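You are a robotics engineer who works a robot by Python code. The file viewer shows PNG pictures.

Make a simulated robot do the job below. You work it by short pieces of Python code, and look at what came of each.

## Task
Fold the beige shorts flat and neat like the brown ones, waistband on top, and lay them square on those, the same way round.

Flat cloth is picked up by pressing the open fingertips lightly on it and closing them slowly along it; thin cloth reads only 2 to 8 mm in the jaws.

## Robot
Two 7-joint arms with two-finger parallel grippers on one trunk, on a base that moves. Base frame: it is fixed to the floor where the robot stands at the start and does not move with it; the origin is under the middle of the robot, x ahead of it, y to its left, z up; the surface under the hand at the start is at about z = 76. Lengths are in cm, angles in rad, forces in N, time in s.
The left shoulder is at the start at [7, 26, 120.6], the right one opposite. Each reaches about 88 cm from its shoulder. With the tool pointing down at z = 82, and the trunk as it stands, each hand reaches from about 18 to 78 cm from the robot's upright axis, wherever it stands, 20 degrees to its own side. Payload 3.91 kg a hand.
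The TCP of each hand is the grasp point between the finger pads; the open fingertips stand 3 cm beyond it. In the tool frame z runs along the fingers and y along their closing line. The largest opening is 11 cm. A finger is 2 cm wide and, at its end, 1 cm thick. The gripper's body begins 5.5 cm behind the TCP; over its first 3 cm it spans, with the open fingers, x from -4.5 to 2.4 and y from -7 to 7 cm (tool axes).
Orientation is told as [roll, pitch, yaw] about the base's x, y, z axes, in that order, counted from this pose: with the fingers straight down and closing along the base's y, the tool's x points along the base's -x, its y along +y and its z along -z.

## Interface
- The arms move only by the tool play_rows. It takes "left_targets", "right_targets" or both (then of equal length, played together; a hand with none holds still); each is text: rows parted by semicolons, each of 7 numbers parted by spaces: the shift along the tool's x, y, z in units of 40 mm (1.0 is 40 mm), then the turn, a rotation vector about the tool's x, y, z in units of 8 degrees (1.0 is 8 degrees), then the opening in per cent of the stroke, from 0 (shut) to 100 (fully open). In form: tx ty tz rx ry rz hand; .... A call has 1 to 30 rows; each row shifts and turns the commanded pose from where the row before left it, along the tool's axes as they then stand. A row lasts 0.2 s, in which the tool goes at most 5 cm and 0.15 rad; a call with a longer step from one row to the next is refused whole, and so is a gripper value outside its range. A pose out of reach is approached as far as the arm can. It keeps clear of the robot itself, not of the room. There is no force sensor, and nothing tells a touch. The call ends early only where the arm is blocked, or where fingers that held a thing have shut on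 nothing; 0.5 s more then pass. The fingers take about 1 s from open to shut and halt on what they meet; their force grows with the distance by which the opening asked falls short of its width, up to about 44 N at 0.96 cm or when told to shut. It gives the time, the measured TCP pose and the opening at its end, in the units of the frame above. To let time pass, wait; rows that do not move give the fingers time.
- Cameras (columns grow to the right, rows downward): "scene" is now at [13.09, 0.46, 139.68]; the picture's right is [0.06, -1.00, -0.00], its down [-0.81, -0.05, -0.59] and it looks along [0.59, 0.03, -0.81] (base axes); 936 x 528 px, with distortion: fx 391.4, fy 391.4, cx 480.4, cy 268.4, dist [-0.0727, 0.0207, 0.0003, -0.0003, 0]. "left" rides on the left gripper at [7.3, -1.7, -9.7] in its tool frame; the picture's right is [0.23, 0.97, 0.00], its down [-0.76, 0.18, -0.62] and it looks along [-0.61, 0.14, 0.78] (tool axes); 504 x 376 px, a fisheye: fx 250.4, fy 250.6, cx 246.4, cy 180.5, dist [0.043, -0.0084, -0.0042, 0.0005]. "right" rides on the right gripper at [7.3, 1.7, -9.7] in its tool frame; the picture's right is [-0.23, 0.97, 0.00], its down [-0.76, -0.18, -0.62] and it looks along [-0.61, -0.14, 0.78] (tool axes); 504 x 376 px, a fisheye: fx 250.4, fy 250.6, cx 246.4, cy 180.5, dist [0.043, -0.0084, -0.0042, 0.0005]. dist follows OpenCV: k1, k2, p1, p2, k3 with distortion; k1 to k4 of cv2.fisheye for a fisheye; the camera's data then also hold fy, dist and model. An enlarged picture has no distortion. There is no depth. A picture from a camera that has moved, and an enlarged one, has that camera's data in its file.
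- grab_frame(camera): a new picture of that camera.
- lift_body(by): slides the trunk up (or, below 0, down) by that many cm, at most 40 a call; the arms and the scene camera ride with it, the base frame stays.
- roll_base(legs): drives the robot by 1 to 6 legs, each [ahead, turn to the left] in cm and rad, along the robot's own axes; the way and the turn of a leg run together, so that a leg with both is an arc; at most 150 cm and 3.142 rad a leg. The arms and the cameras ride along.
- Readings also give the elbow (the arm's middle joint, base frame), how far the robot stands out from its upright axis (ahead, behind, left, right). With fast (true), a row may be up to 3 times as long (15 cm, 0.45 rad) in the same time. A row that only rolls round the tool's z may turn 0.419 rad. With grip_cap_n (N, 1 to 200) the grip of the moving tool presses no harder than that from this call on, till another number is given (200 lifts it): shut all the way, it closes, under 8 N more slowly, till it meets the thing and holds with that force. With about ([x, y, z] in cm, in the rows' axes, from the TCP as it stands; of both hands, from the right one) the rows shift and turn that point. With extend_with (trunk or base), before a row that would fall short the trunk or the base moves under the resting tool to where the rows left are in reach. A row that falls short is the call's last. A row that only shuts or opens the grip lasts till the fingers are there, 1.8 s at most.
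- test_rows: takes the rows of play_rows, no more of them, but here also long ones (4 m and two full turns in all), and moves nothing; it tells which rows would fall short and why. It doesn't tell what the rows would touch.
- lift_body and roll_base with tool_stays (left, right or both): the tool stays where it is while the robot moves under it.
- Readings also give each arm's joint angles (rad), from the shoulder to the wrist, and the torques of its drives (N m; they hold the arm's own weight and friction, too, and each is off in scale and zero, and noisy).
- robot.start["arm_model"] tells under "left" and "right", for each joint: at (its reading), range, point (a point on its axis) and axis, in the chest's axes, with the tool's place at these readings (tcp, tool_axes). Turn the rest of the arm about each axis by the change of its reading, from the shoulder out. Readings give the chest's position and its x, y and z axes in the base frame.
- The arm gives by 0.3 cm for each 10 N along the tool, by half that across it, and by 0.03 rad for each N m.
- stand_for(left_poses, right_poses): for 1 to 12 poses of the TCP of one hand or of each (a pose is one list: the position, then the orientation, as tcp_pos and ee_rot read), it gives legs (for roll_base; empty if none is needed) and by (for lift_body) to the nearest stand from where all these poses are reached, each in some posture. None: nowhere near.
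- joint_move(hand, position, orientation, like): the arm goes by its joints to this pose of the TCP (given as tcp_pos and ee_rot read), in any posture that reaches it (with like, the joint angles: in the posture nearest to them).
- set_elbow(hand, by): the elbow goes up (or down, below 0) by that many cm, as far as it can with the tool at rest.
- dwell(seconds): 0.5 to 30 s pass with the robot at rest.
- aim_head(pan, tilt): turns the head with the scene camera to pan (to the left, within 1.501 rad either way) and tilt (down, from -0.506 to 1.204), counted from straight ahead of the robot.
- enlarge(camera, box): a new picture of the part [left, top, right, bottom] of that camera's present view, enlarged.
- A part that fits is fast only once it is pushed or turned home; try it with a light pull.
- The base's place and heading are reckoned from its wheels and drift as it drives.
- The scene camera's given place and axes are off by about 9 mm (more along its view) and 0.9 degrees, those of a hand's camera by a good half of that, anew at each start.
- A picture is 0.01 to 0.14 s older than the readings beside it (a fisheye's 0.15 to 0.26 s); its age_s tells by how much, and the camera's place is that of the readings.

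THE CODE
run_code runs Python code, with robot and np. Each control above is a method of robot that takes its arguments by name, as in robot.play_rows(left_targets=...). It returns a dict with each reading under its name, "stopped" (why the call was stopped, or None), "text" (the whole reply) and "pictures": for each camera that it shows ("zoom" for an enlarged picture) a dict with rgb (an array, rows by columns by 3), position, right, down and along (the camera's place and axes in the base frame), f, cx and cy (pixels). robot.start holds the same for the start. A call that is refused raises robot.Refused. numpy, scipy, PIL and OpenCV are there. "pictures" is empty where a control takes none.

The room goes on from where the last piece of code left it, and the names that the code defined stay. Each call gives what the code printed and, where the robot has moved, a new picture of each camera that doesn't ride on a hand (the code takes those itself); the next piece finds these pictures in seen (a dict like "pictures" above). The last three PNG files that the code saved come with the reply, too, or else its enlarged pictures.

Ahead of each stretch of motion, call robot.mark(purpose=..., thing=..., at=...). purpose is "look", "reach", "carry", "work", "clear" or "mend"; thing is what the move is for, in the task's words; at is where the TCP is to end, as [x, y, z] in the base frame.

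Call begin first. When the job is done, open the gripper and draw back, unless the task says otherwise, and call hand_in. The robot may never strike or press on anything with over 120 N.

Request:
begin()

```text
The code runs in /workdir/runs/start0.
time_s: 0.0
left_tcp_pos: [54.27, 19.9, 100.56]
left_ee_rot: [0.0, 0.0, 0.0]
left_width: 11.0
left_joint angles: [1.894, 0.438, -1.888, 1.7, -1.358, 0.267, 2.815]
left_joint torques: [21.56, -1.91, 6.99, -3.34, 0.0, 0.24, -0.17]
left_elbow: [41.0, 39.4, 131.0]
right_tcp_pos: [51.01, -28.04, 113.17]
right_ee_rot: [0.0, 0.0, 0.0]
right_width: 11.0
right_joint angles: [2.327, 0.565, -2.147, 1.812, -1.3, 0.572, 2.71]
right_joint torques: [12.89, -2.79, 6.74, -4.08, 0.0, -0.06, -0.02]
right_elbow: [32.4, -44.1, 142.2]
trunk travel left (down, up): [-71.6, 22.4]
robot x, y, heading: [0.19, 0.16, -0.005]
stands out: [59.0, 28.0, 47.0, 52.0]
chest position: [0.03, -0.01, 120.58]
chest axes: [[1.0, 0.0, -0.0002], [0.0, 1.0, 0.0001], [0.0002, -0.0001, 1.0]]
head pan, tilt: [0.058, 0.942]
at 0 s; pictures: scene
```

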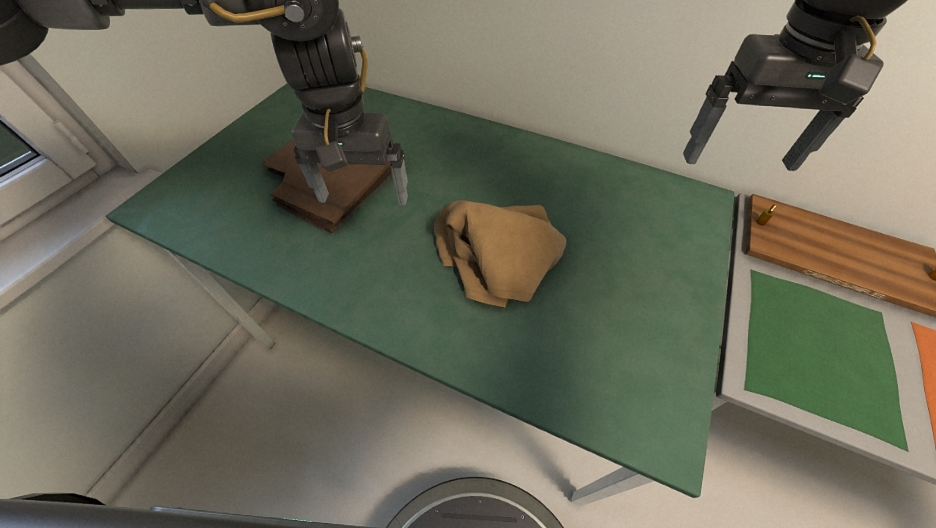

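```python
import numpy as np, cv2
from PIL import Image
print(robot.start.keys())
print(robot.start['pictures']['scene'].keys())
print(robot.start['arm_model'])
def save(p,name,scale=1):
    im=Image.fromarray(p['rgb'])
    if scale!=1: im=im.resize((int(im.width*scale),int(im.height*scale)),Image.LANCZOS)
    im.save(name)
r=robot.enlarge(camera='scene',box=[410,170,590,330]); z1=r['pictures']['zoom']; save(z1,'z1.png')
print({k:v for k,v in z1.items() if k!='rgb'}, z1['rgb'].shape)
r=robot.enlarge(camera='scene',box=[240,110,420,250]); z2=r['pictures']['zoom']; save(z2,'z2.png')
r=robot.grab_frame(camera='left'); l0=r['pictures']['left']; save(l0,'l0.png',2)
print({k:v for k,v in l0.items() if k!='rgb'})
```

```text
dict_keys(['stopped', 'text', 'time_s', 'left_tcp_pos', 'left_ee_rot', 'left_width', 'left_joint angles', 'left_joint torques', 'left_elbow', 'right_tcp_pos', 'right_ee_rot', 'right_width', 'right_joint angles', 'right_joint torques', 'right_elbow', 'trunk travel left (down, up)', 'robot x, y, heading', 'stands out', 'chest position', 'chest axes', 'head pan, tilt', 'pictures', 'arm_model'])
dict_keys(['position', 'right', 'down', 'along', 'f', 'cx', 'cy', 'fy', 'dist', 'model', 'age_s', 'rgb'])
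{'left': {'at': [1.89421, 0.43755, -1.88827, 1.70013, -1.35717, 0.26756, 2.81539], 'range': [[-1.15192, 2.96706], [-0.40143, 2.56563], [-2.56563, 2.56563], [0.03491, 2.51327], [-1.46608, 1.46608], [-2.00713, 2.00713], [-3.00197, 3.00197]], 'point': [[6.98, 18.79, 0.01], [6.98, 26.02, 0.01], [16.72, 30.83, 3.28], [40.96, 39.39, 10.39], [52.29, 19.28, 6.48], [54.23, 19.93, -1.0], [54.23, 19.92, -6.5]], 'axis': [[0.0, -1.0, 0.0001], [-0.3181, 0.0001, 0.9481], [-0.8587, -0.4238, -0.2881], [0.1768, 0.2827, -0.9428], [-0.9136, -0.3092, -0.264], [-0.3203, 0.9473, -0.0009], [0.0001, 0.001, 1.0]], 'slides': [False, False, False, False, False, False, False], 'tcp': [54.23, 19.91, -20.0], 'tool_axes': [[-1.0, 0.0001, 0.0001], [0.0001, 1.0, -0.001], [-0.0001, -0.001, -1.0]]}, 'right': {'at': [2.32687, 0.56601, -2.14728, 1.81183, -1.30114, 0.57247, 2.71015], 'range': [[-1.15192, 2.96706], [-0.40143, 2.56563], [-2.56563, 2.56563], [0.03491, 2.51327], [-1.46608, 1.46608], [-2.00713, 2.00713], [-3.00197, 3.00197]], 'point': [[6.98, -18.77, 0.01], [6.98, -26.01, 0.01], [13.94, -32.1, 6.59], [32.38, -44.11, 21.66], [47.15, -26.28, 18.14], [50.96, -28.03, 11.62], [50.96, -28.03, 6.12]], 'axis': [[0.0, -1.0, 0.0001], [0.6863, 0.0, -0.7274], [0.6139, -0.5363, 0.5792], [-0.3627, 0.4601, 0.8104], [0.7636, -0.3518, 0.5415], [0.4183, 0.9083, 0.0003], [-0.0001, 0.0003, -1.0]], 'slides': [False, False, False, False, False, False, False], 'tcp': [50.96, -28.03, -7.38], 'tool_axes': [[-1.0, 0.0001, 0.0001], [0.0001, 1.0, 0.0003], [-0.0001, 0.0003, -1.0]]}}
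{'position': array([ 13.09,   0.46, 139.68]), 'right': array([ 5.750e-02, -9.983e-01, -1.000e-04]), 'down': array([-0.8075, -0.0465, -0.5881]), 'along': array([ 0.5871,  0.0339, -0.8088]), 'f': 1274.0, 'cx': 402.9, 'cy': 323.6, 'age_s': 0.021} (526, 936, 3)
{'position': array([ 46.99,  18.22, 110.21]), 'right': array([-2.291e-01,  9.734e-01, -9.000e-04]), 'down': array([0.7608, 0.1796, 0.6236]), 'along': array([ 0.6071,  0.1422, -0.7818]), 'f': 250.4, 'cx': 246.4, 'cy': 180.5, 'fy': 250.6, 'dist': array([ 0.043 , -0.0084, -0.0042,  0.0005]), 'model': 'fisheye', 'age_s': 0.226}
at 0 s; pictures: z1.png, z2.png, l0.png
```

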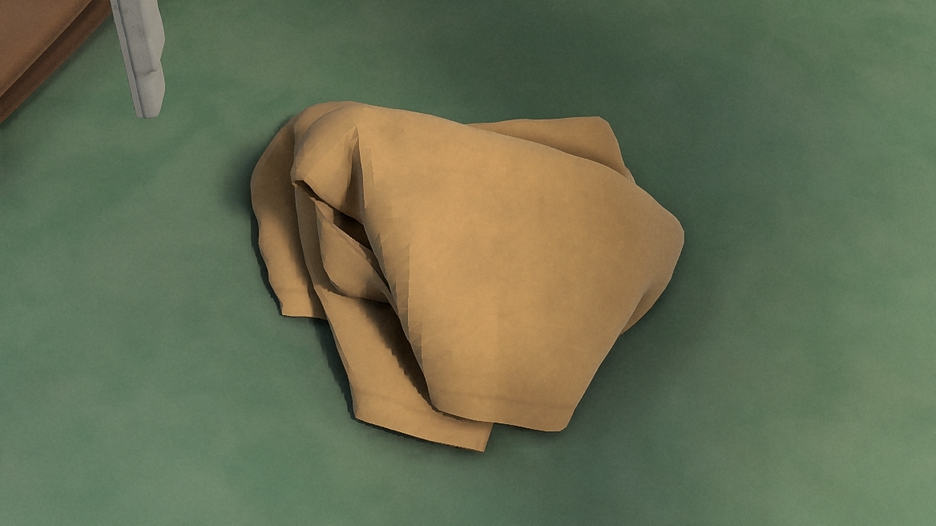

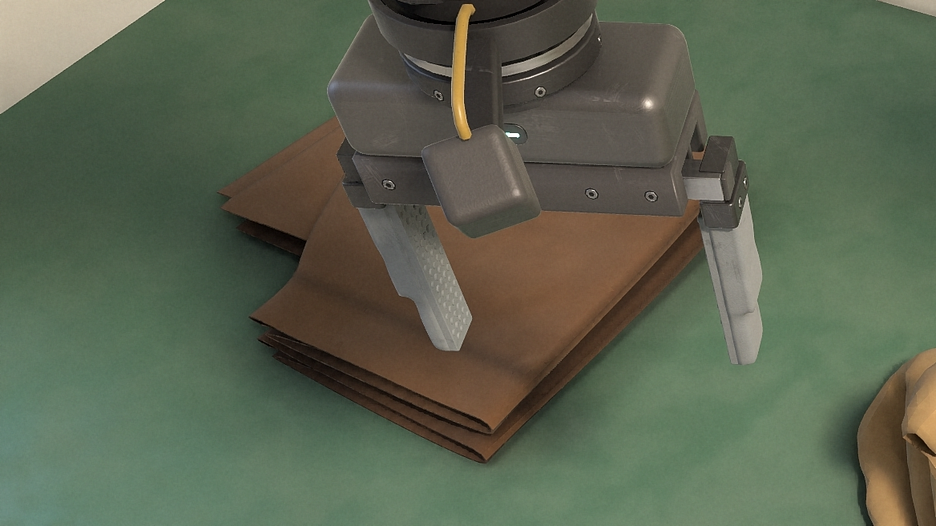

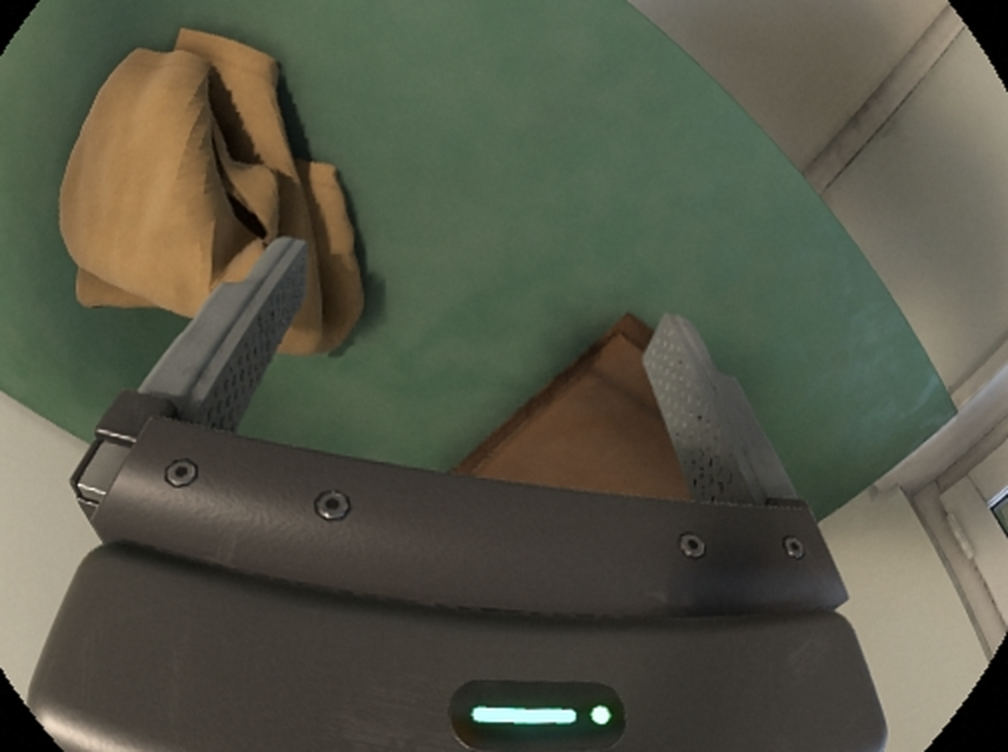

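```python
def proj(p,P):
    P=np.asarray(P,float); sh=P.shape[:-1]; P=P.reshape(-1,3)
    d=P-p['position']
    x=d@p['right']; y=d@p['down']; z=d@p['along']
    f=p['f']; fy=p.get('fy',f); m=p.get('model',None)
    if m=='fisheye':
        r=np.hypot(x,y); th=np.arctan2(r,z); k=p['dist']
        td=th*(1+k[0]*th**2+k[1]*th**4+k[2]*th**6+k[3]*th**8)
        u=f*td*x/np.maximum(r,1e-9)+p['cx']; v=fy*td*y/np.maximum(r,1e-9)+p['cy']
        u[th>1.45]=-1e4
    else:
        a=x/z;b=y/z
        if p.get('dist',None) is not None:
            k1,k2,p1,p2,k3=p['dist']; r2=a*a+b*b
            s=1+k1*r2+k2*r2**2+k3*r2**3
            a,b=a*s+2*p1*a*b+p2*(r2+2*a*a), b*s+p1*(r2+2*b*b)+2*p2*a*b
        u=f*a+p['cx']; v=fy*b+p['cy']
        u[z<=0]=-1e4
    return np.stack([u,v],-1).reshape(sh+(2,))
def ray(p,uv):
    uv=np.asarray(uv,float).reshape(-1,1,2)
    f=p['f']; fy=p.get('fy',f)
    K=np.array([[f,0,p['cx']],[0,fy,p['cy']],[0,0,1.]])
    if p.get('model',None)=='fisheye':
        n=cv2.fisheye.undistortPoints(uv,K,np.array(p['dist'],float).reshape(4,1))
    elif p.get('dist',None) is not None:
        n=cv2.undistortPointsIter(uv,K,np.array(p['dist'],float),None,None,(3,50,1e-9))
    else:
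        n=cv2.undistortPoints(uv,K,None)
    n=n.reshape(-1,2)
    d=n[:,:1]*p['right']+n[:,1:]*p['down']+p['along']
    return d/np.linalg.norm(d,axis=1,keepdims=True)
def back(p,uv,z=76.):
    d=ray(p,uv); t=(z-p['position'][2])/d[:,2]
    return p['position']+d*t[:,None]
def tri(ps,uvs):
    A=np.zeros((3,3));b=np.zeros(3);L=[]
    for p,uv in zip(ps,uvs):
        d=ray(p,uv)[0]; M=np.eye(3)-np.outer(d,d); A+=M;b+=M@p['position'];L.append((M,p['position']))
    X=np.linalg.solve(A,b)
    return X,[round(float(np.linalg.norm(M@(X-o))),2) for M,o in L]
def ortho(p,xr,yr,z=76.,s=12,name=None,grid=5):
    xs=np.arange(xr[1],xr[0],-1/s); ys=np.arange(yr[1],yr[0],-1/s)
    X,Y=np.meshgrid(xs,ys,indexing='ij')
    uv=proj(p,np.stack([X,Y,np.full_like(X,z)],-1)).astype(np.float32)
    im=cv2.remap(p['rgb'],uv[...,0],uv[...,1],cv2.INTER_CUBIC)
    im=np.ascontiguousarray(im)
    if grid:
        ov=im.copy()
        for x in range(int(np.ceil(xr[0]/grid))*grid,int(xr[1])+1,grid):
            r=int(round((xr[1]-x)*s)); cv2.line(ov,(0,r),(im.shape[1],r),(255,255,255),1)
        for y in range(int(np.ceil(yr[0]/grid))*grid,int(yr[1])+1,grid):
            c=int(round((yr[1]-y)*s)); cv2.line(ov,(c,0),(c,im.shape[0]),(255,255,255),1)
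        im=cv2.addWeighted(ov,.2,im,.8,0)
        for x in range(int(np.ceil(xr[0]/grid))*grid,int(xr[1])+1,grid):
            r=int(round((xr[1]-x)*s)); cv2.putText(im,str(x),(0,r-2),0,.4,(255,255,0),1)
        for y in range(int(np.ceil(yr[0]/grid))*grid,int(yr[1])+1,grid):
            c=int(round((yr[1]-y)*s)); cv2.putText(im,str(y),(c+1,12),0,.4,(255,255,0),1)
    if name: Image.fromarray(im).save(name)
    return im
s0=robot.start['pictures']['scene']
print(back(s0,[[107,217],[698,496],[735,192],[288,85]]))
r0=robot.grab_frame(camera='right')['pictures']['right']; save(r0,'r0.png',2)
ortho(s0,(10,120),(-60,90),s=7,name='o.png',grid=10)
z3=robot.enlarge(camera='left',box=[20,0,200,190])['pictures']['zoom']; save(z3,'z3.png')
```

```text
[[ 69.27260336  92.00894079  76.        ]
 [ 20.25097554 -30.86225377  76.        ]
 [ 85.83605198 -57.40241358  76.        ]
 [128.26774855  68.77089697  76.        ]]
at 0 s; pictures: r0.png, o.png, z3.png
```

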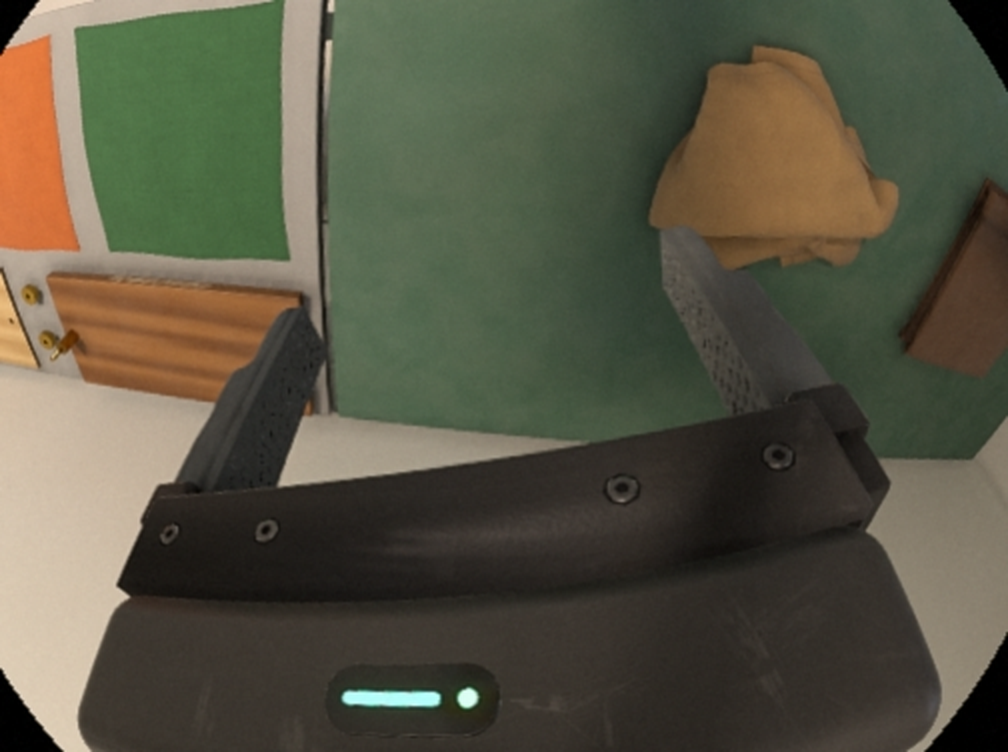

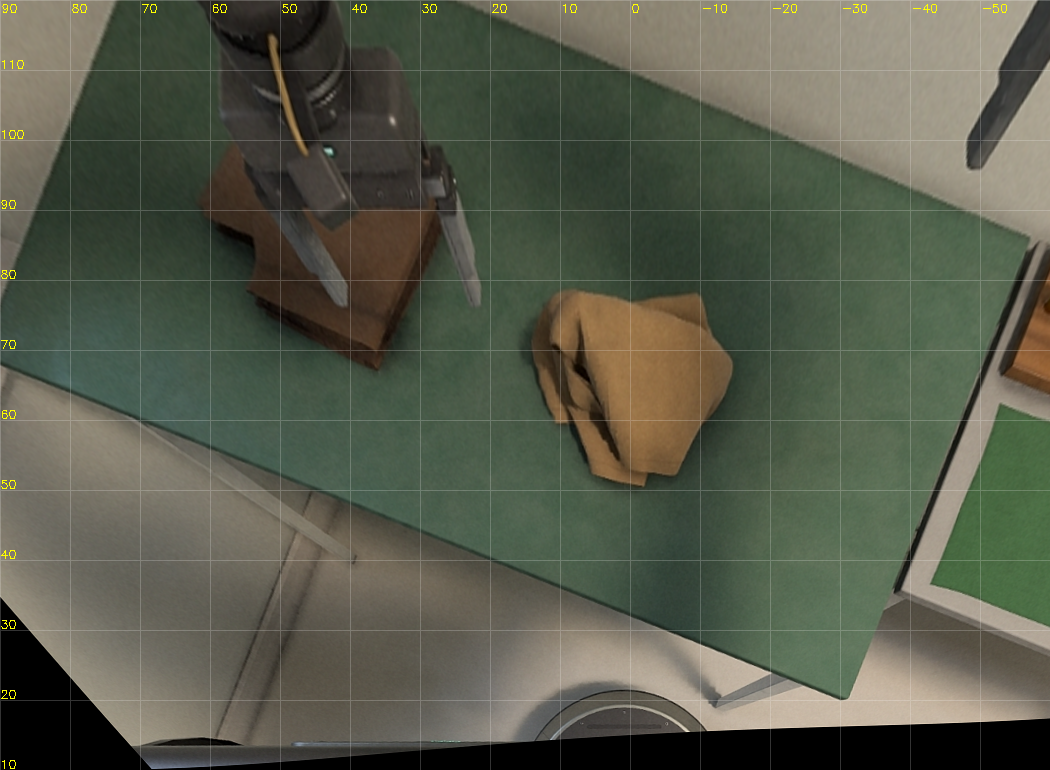

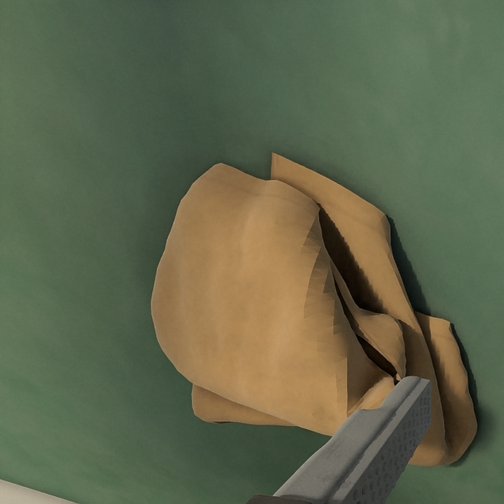

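```python
z=robot.enlarge(camera='scene',box=[255,135,345,240])['pictures']['zoom']; save(z,'a.png')
z=robot.enlarge(camera='right',box=[420,70,504,210])['pictures']['zoom']; save(z,'b.png',2)
z=robot.enlarge(camera='scene',box=[425,190,525,315])['pictures']['zoom']; save(z,'c.png',1.5)
```

```text
at 0 s; pictures: a.png, b.png, c.png
```

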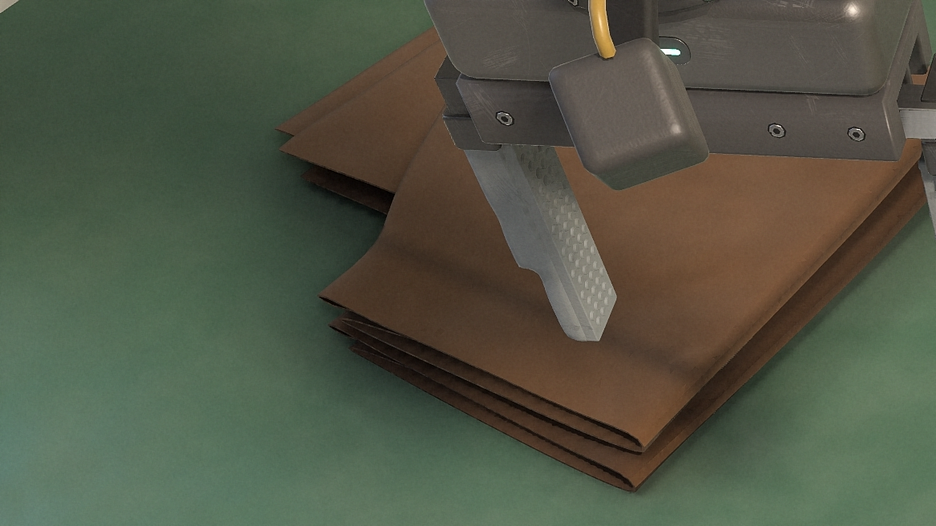

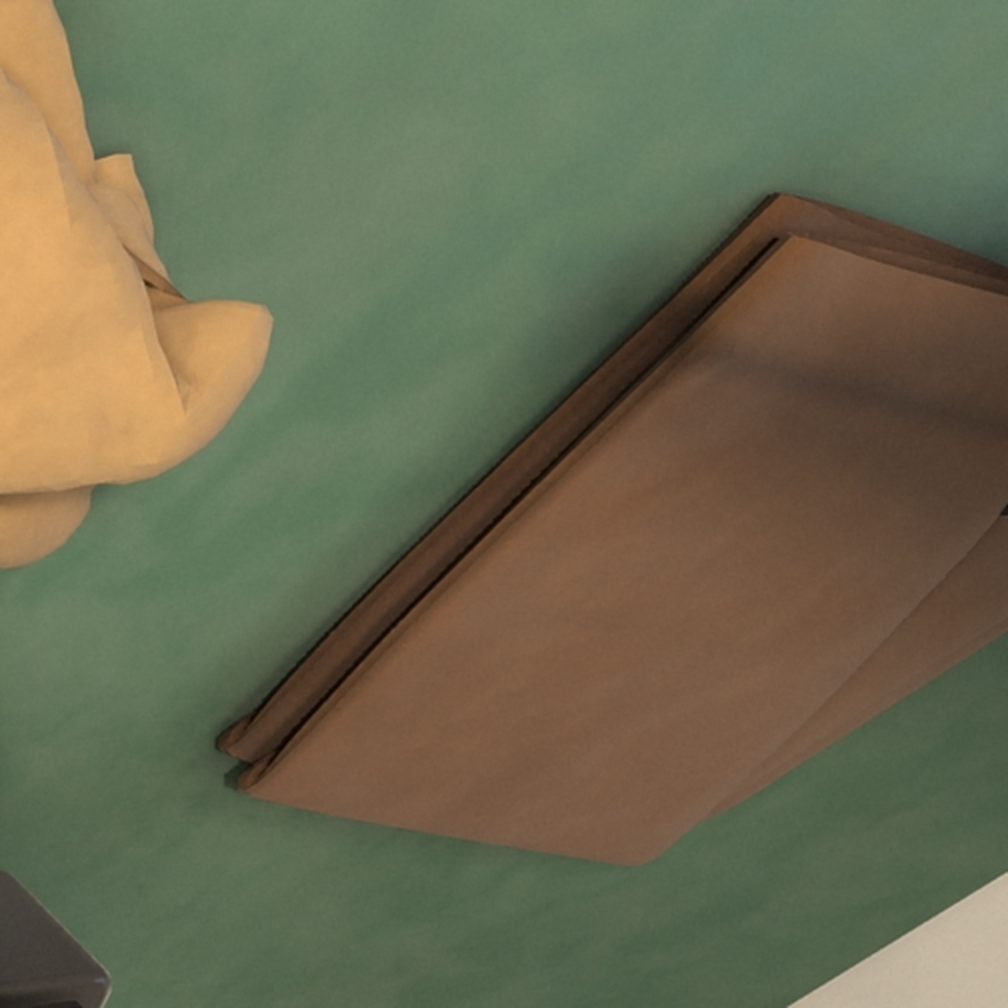

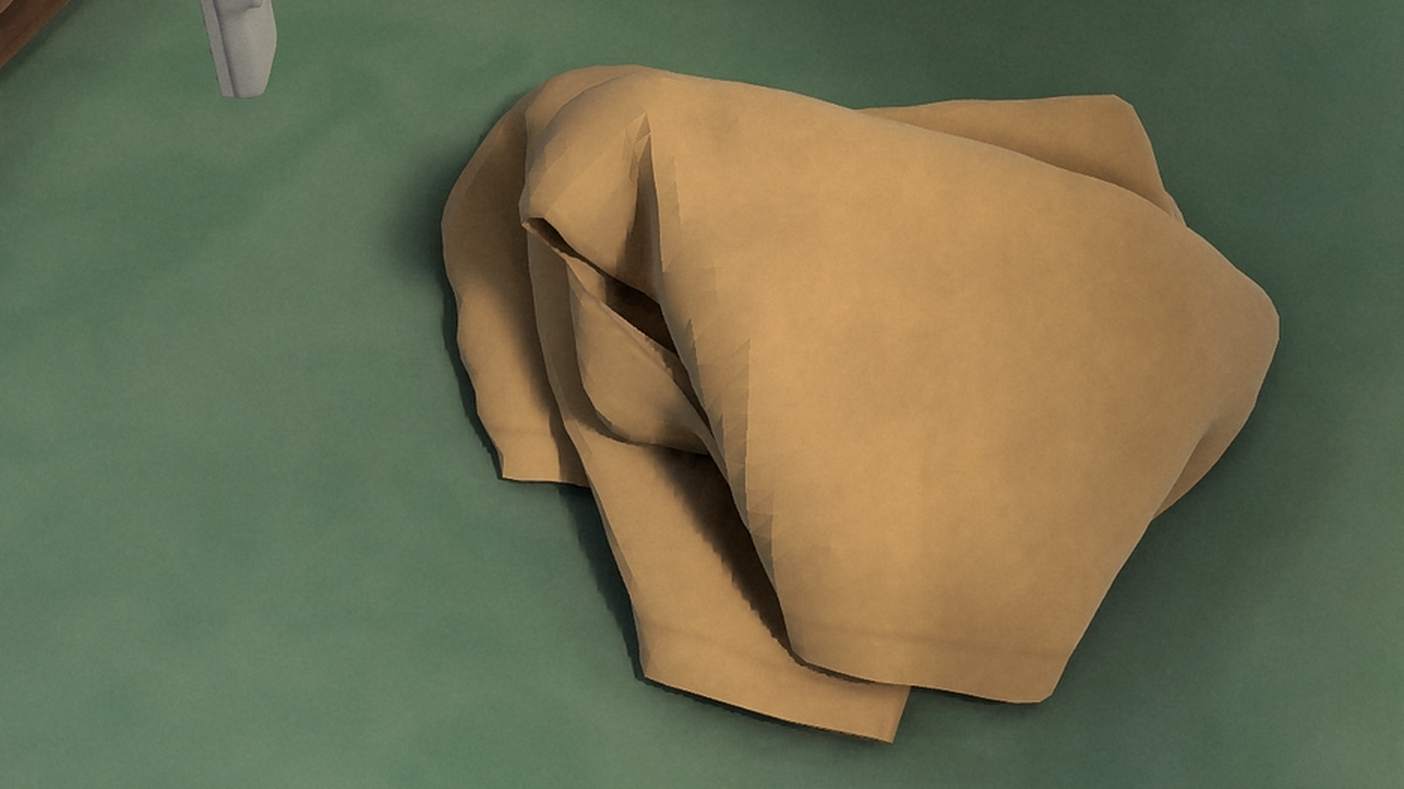

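```python
zb=robot.enlarge(camera='right',box=[420,70,504,210])['pictures']['zoom']
za=robot.enlarge(camera='scene',box=[255,135,345,240])['pictures']['zoom']
print(tri([za,zb],[[643,448],[790/2,237/2]]), tri([za,zb],[[635,490],[778/2,195/2]]))
for z in (77,79): print(z,back(zb,np.array([[240,785],[220,745],[645,862],[790,237],[720,812]])/2,z).round(1))
print(back(za,[[643,448],[320,297],[278,128],[282,150],[395,195],[305,180],[635,490],[350,345]],78).round(1))
zr=robot.enlarge(camera='right',box=[315,10,460,150])['pictures']['zoom']; save(zr,'a.png',2)
zl=robot.enlarge(camera='left',box=[60,5,190,130])['pictures']['zoom']; save(zl,'b.png',2)
zs=robot.enlarge(camera='scene',box=[425,205,495,290])['pictures']['zoom']; save(zs,'c.png',1.3)
```

```text
(array([67.56098187, 35.0713558 , 76.92014514]), [0.95, 0.95]) (array([66.47218452, 35.6128087 , 75.34171112]), [0.94, 0.94])
77 [[ 91.1  23.9  77. ]
 [ 87.9  21.9  77. ]
 [102.2  48.2  77. ]
 [ 66.6  33.8  77. ]
 [ 98.9  49.9  77. ]]
79 [[89.  21.7 79. ]
 [86.  19.8 79. ]
 [99.7 44.9 79. ]
 [65.6 31.1 79. ]
 [96.5 46.5 79. ]]
[[67.8 35.2 78. ]
 [76.4 53.  78. ]
 [88.3 59.8 78. ]
 [86.7 58.9 78. ]
 [83.6 52.  78. ]
 [84.5 56.9 78. ]
 [65.4 34.8 78. ]
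 [73.3 50.4 78. ]]
at 0 s; pictures: a.png, b.png, c.png
```

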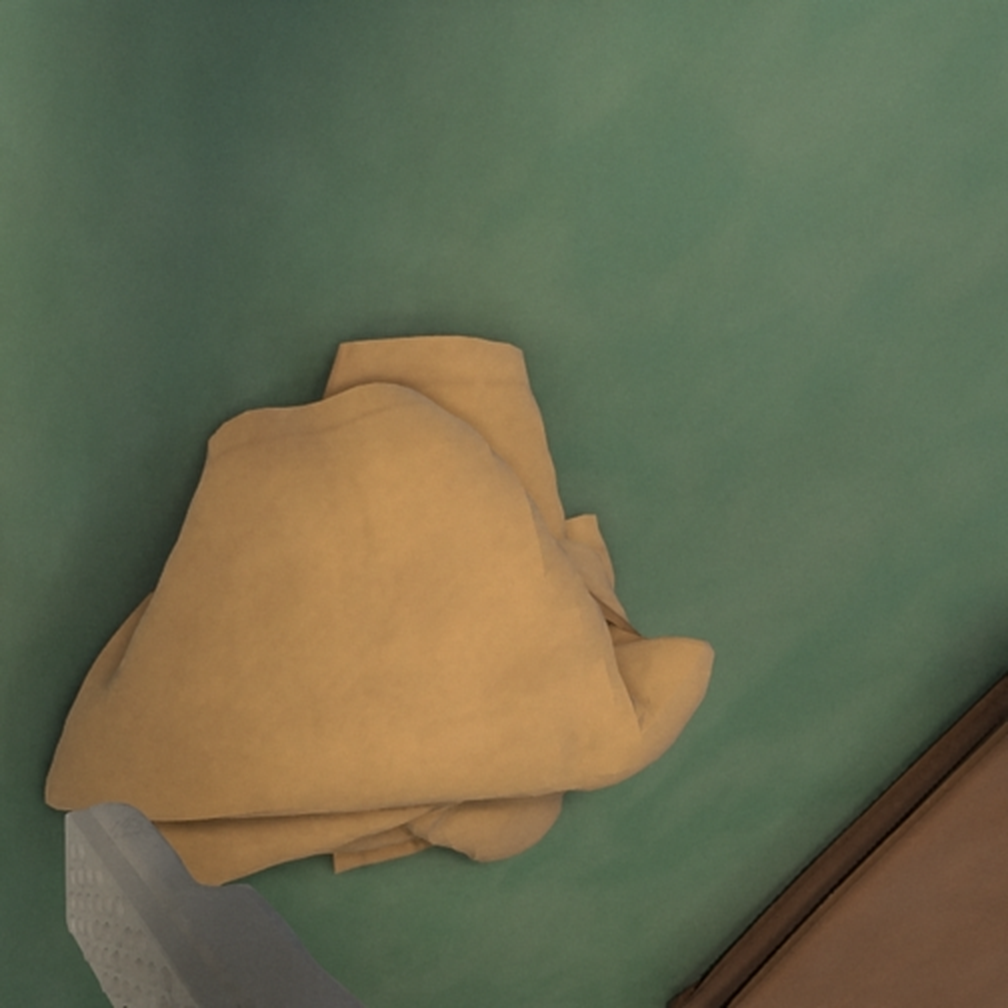

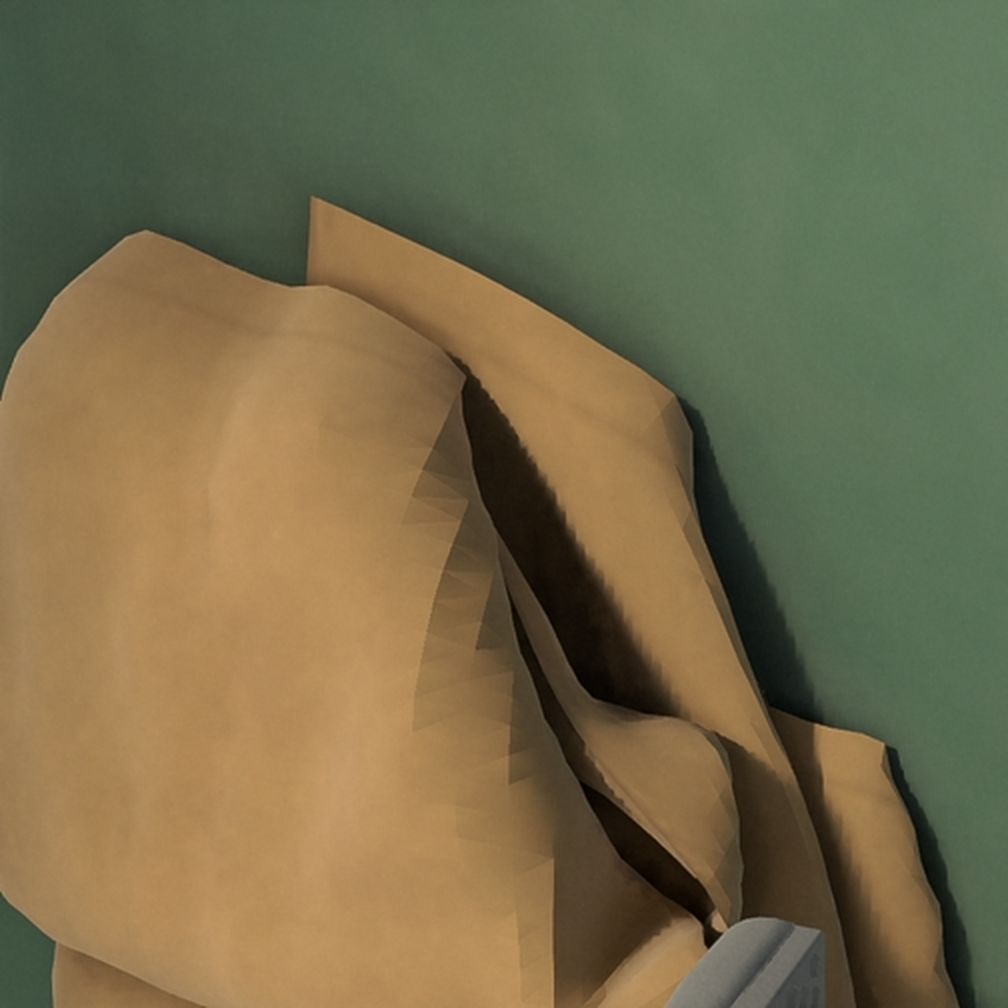

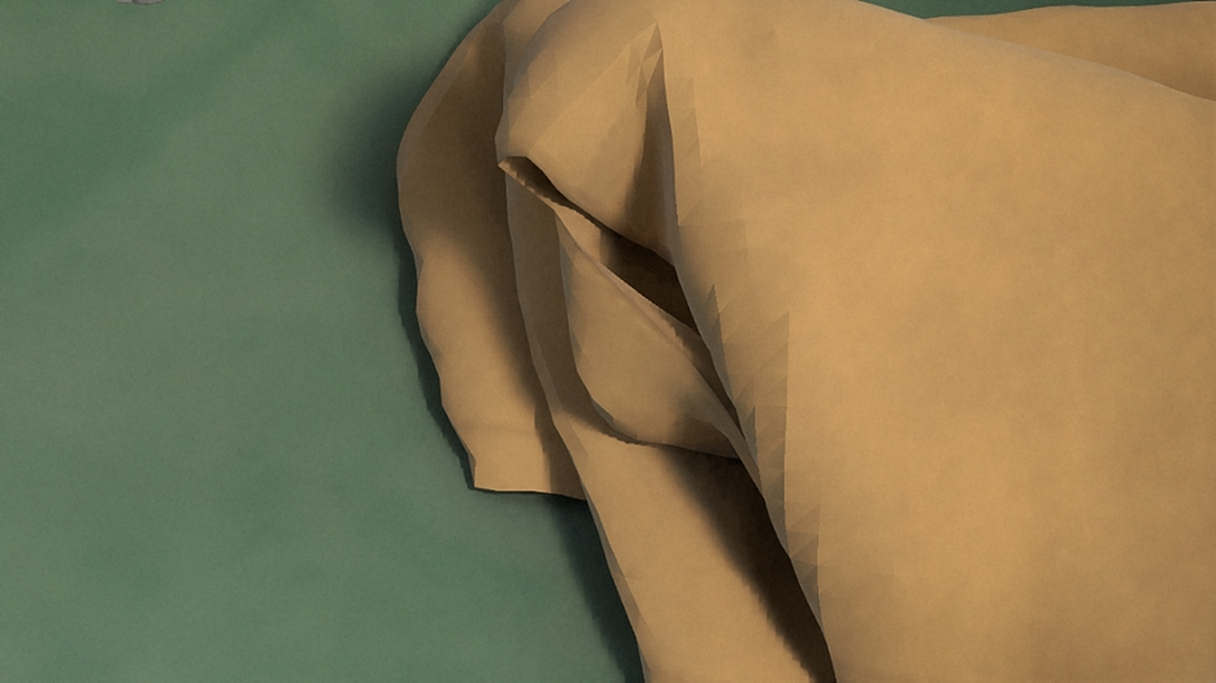

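```python
def enh(p,name,scale=1.3,box=None,k=6,sig=14):
    a=p['rgb'].astype(np.float32)
    if box: a=a[box[1]:box[3],box[0]:box[2]]
    g=np.log(a.mean(2)+4); g=cv2.GaussianBlur(g,(0,0),1.2); h=g-cv2.GaussianBlur(g,(0,0),sig)
    o=np.clip(128+h*k*255/1.5,0,255).astype(np.uint8)
    im=Image.fromarray(o); im.resize((int(im.width*scale),int(im.height*scale)),Image.LANCZOS).save(name)
zz=robot.enlarge(camera='scene',box=[262,175,352,240])['pictures']['zoom']
a=np.clip((zz['rgb']/255.)**0.6*300,0,255).astype(np.uint8); Image.fromarray(a).resize((1404,789),Image.LANCZOS).save('a.png')
enh(za,'b.png',k=4)
zc=robot.enlarge(camera='scene',box=[425,190,575,315])['pictures']['zoom']
enh(zc,'c.png',1.5,k=5)
```

```text
at 0 s; pictures: a.png, b.png, c.png
```

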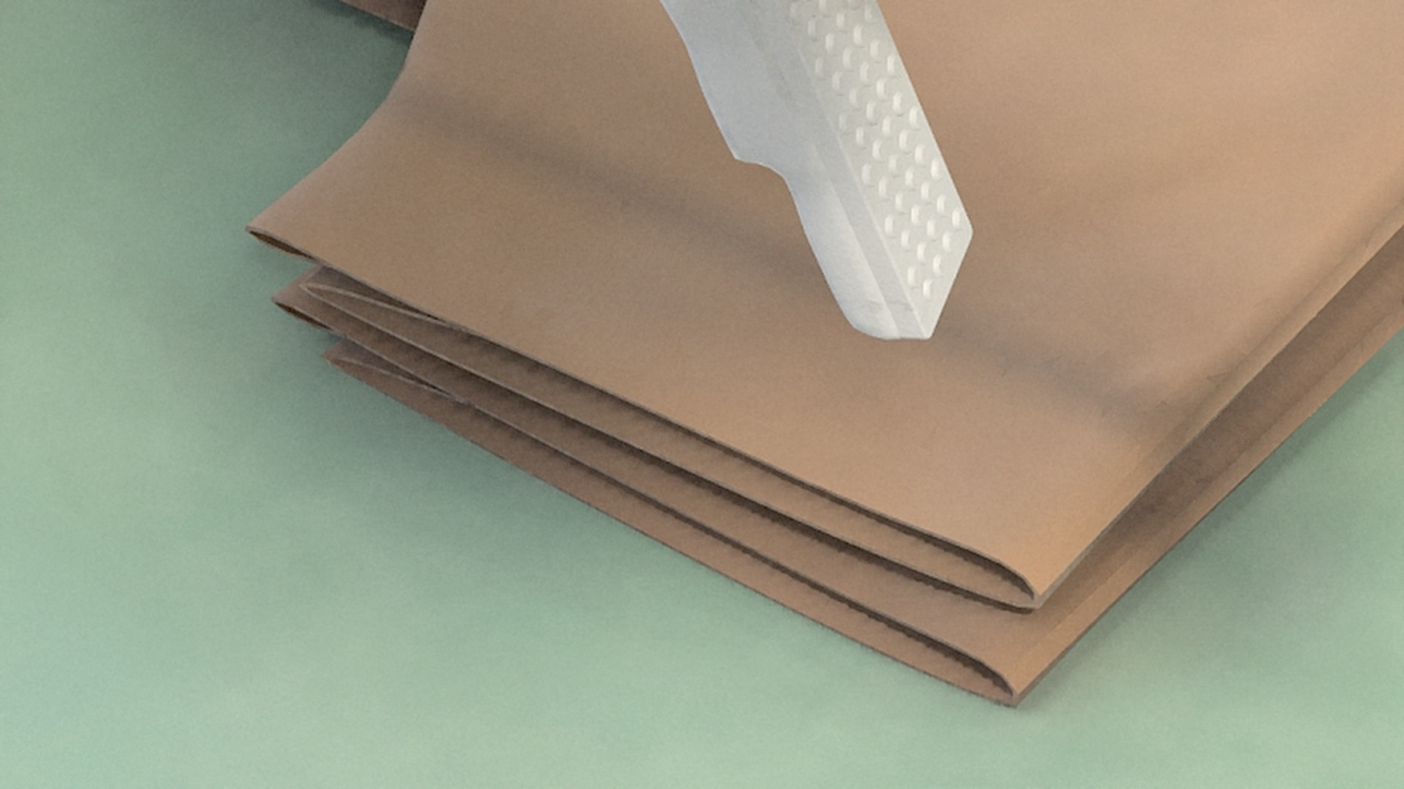

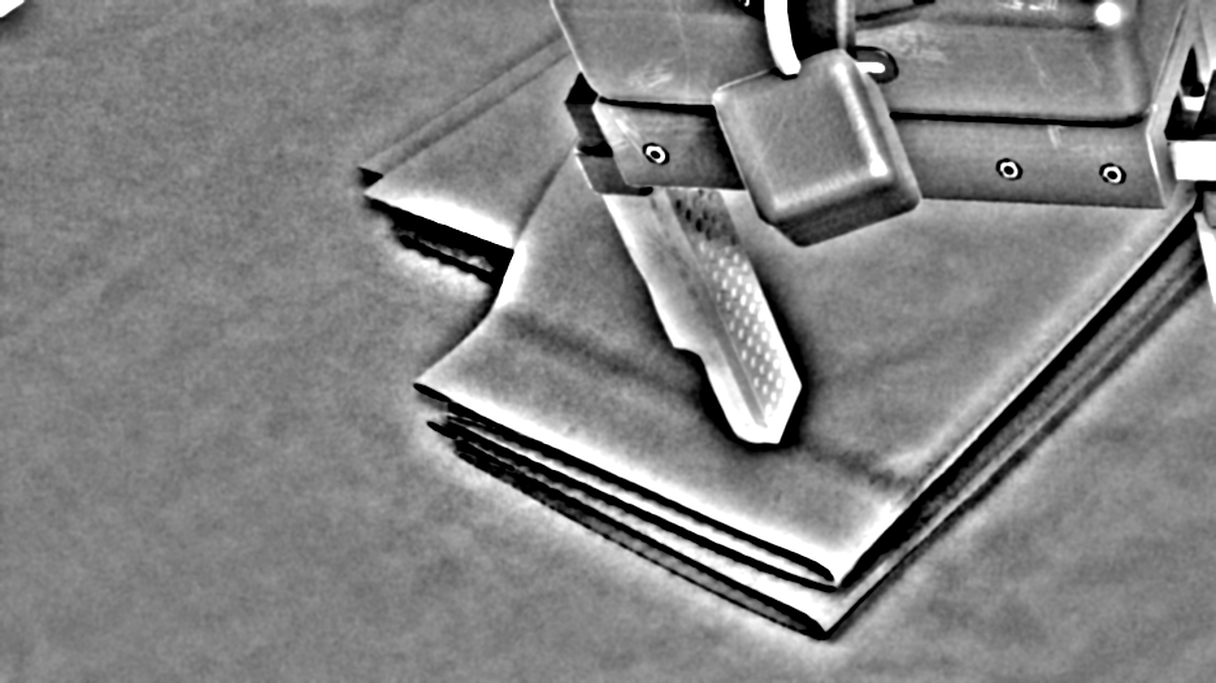

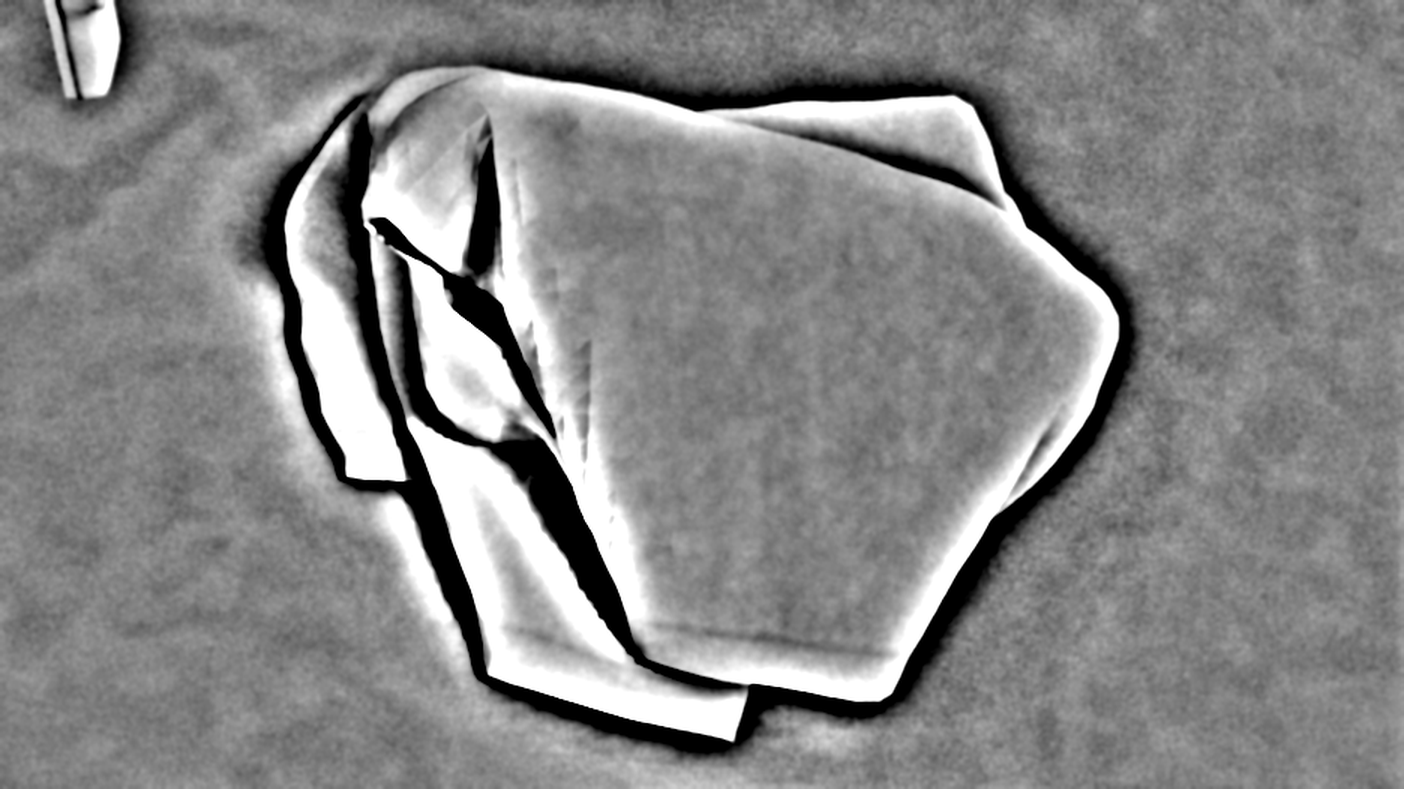

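```python
print('slit corner',tri([zs,zr],[np.array([500,163])/1.3,np.array([712,650])/2]))
print('hem2 corner',tri([z1,zr,zl],[[484,451],np.array([341,343])/2,np.array([312,197])/2]))
print('hem3 corner',tri([z1,zr,zl],[[283,315],np.array([596,515])/2,np.array([886,745])/2]))
print('hem2 left',tri([z1,zr,zl],[[356,418],np.array([522,348])/2,np.array([676,393])/2]))
print('hem1 right',tri([z1,zl],[[563,430],np.array([146,231])/2]))
print('right tip',tri([z1,zr],[[684,235],np.array([47,800])/2]))
print(robot.test_rows.__doc__)
print([a for a in dir(robot) if not a.startswith('_')])
```

```text
slit corner (array([62.37836356,  9.54320656, 84.33538538]), [0.54, 0.54])
hem2 corner (array([49.77892968, -2.57840851, 76.58224296]), [0.65, 0.68, 0.24])
hem3 corner (array([58.86395768,  9.90230494, 76.12426775]), [0.79, 0.77, 0.28])
hem2 left (array([51.65789506,  4.81315891, 76.281316  ]), [0.75, 0.74, 0.27])
hem1 right (array([51.4915569 , -6.43498466, 76.91080979]), [0.15, 0.15])
right tip (array([ 66.24263706, -14.72360135,  76.85265583]), [0.47, 0.47])
None
['Refused', 'start']
at 0 s; pictures: none, as the robot has not moved
```

```python
th0=-0.38
U=np.array([np.cos(th0),np.sin(th0)]); V=np.array([-np.sin(th0),np.cos(th0)])
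S=8*U+21*V; print(S)
d=S-np.array([.19,.16]); a=np.arctan2(d[1],d[0]); L=np.linalg.norm(d)
robot.mark(purpose='reach',thing='beige shorts',at=[62,9.5,100])
st=robot.roll_base(legs=[[0,float(a+.005)],[float(L),0],[0,float(th0-a)]])
print(st['text'])
```

```text
[15.21864694 16.53459359]
time_s: 7.1
left_tcp_pos: [73.51, 11.94, 100.53]
left_ee_rot: [-0.002, 0.0, -0.422]
left_width: 11.0
left_joint angles: [1.892, 0.436, -1.887, 1.698, -1.36, 0.267, 2.813]
left_joint torques: [22.67, -1.25, 6.13, -3.24, 0.03, 0.21, -0.09]
left_elbow: [69.3, 35.1, 130.9]
right_tcp_pos: [50.85, -30.38, 113.19]
right_ee_rot: [0.0, 0.002, -0.422]
right_width: 11.0
right_joint angles: [2.325, 0.567, -2.143, 1.812, -1.304, 0.572, 2.71]
right_joint torques: [12.7, -2.11, 6.79, -3.9, -0.06, -0.09, 0.01]
right_elbow: [27.3, -37.5, 142.2]
trunk travel left (down, up): [-71.6, 22.4]
robot x, y, heading: [15.91, 15.97, -0.426]
stands out: [59.0, 28.0, 47.0, 52.0]
chest position: [15.85, 16.07, 120.58]
chest axes: [[0.9121, -0.41, -0.0003], [0.41, 0.9121, -0.0003], [0.0004, 0.0002, 1.0]]
head pan, tilt: [0.058, 0.942]
at 7 s; pictures: scene
```

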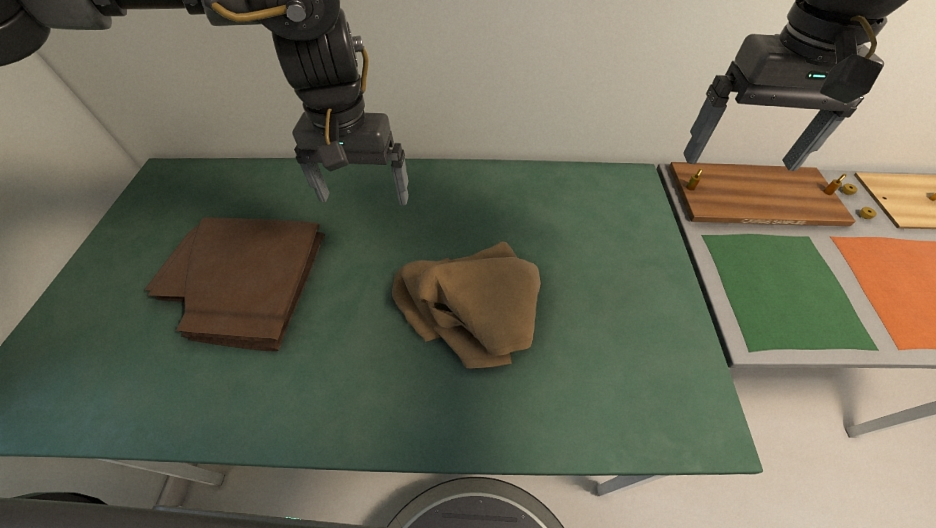

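```python
from scipy.spatial.transform import Rotation as Rot
def Rz(a): return Rot.from_euler('z',a).as_matrix()
WO=np.array([15.85,16.07,0.]); WH=-0.38
def toW(P): return (np.asarray(P,float)-WO)@Rz(WH)
def toB(P): return np.asarray(P,float)@Rz(WH).T+WO
def camW(p):
    q=dict(p); q['position']=toW(p['position'])
    for k in ('right','down','along'): q[k]=np.asarray(p[k])@Rz(WH)
    return q
def G(cam): return camW(robot.grab_frame(camera=cam)['pictures'][cam])
def Z(cam,box): return camW(robot.enlarge(camera=cam,box=[int(b) for b in box])['pictures']['zoom'])
s1=G('scene'); l1=G('left'); r1=G('right')
print(back(s1,[[762,472],[656,164],[149,159],[0,456],[0,346]]).round(1))
zB=Z('scene',[130,205,340,360]); save(zB,'a.png',1.4)
zH=Z('scene',[380,230,550,380]); save(zH,'b.png',1.4)
Image.fromarray(np.hstack([l1['rgb'],r1['rgb']])).resize((1512,564)).save('c.png')
```

```text
[[ 22.  -42.6  76. ]
 [ 93.1 -43.8  76. ]
 [ 94.3  90.   76. ]
 [ 22.   75.1  76. ]
 [ 40.2  89.6  76. ]]
at 7 s; pictures: a.png, b.png, c.png
```

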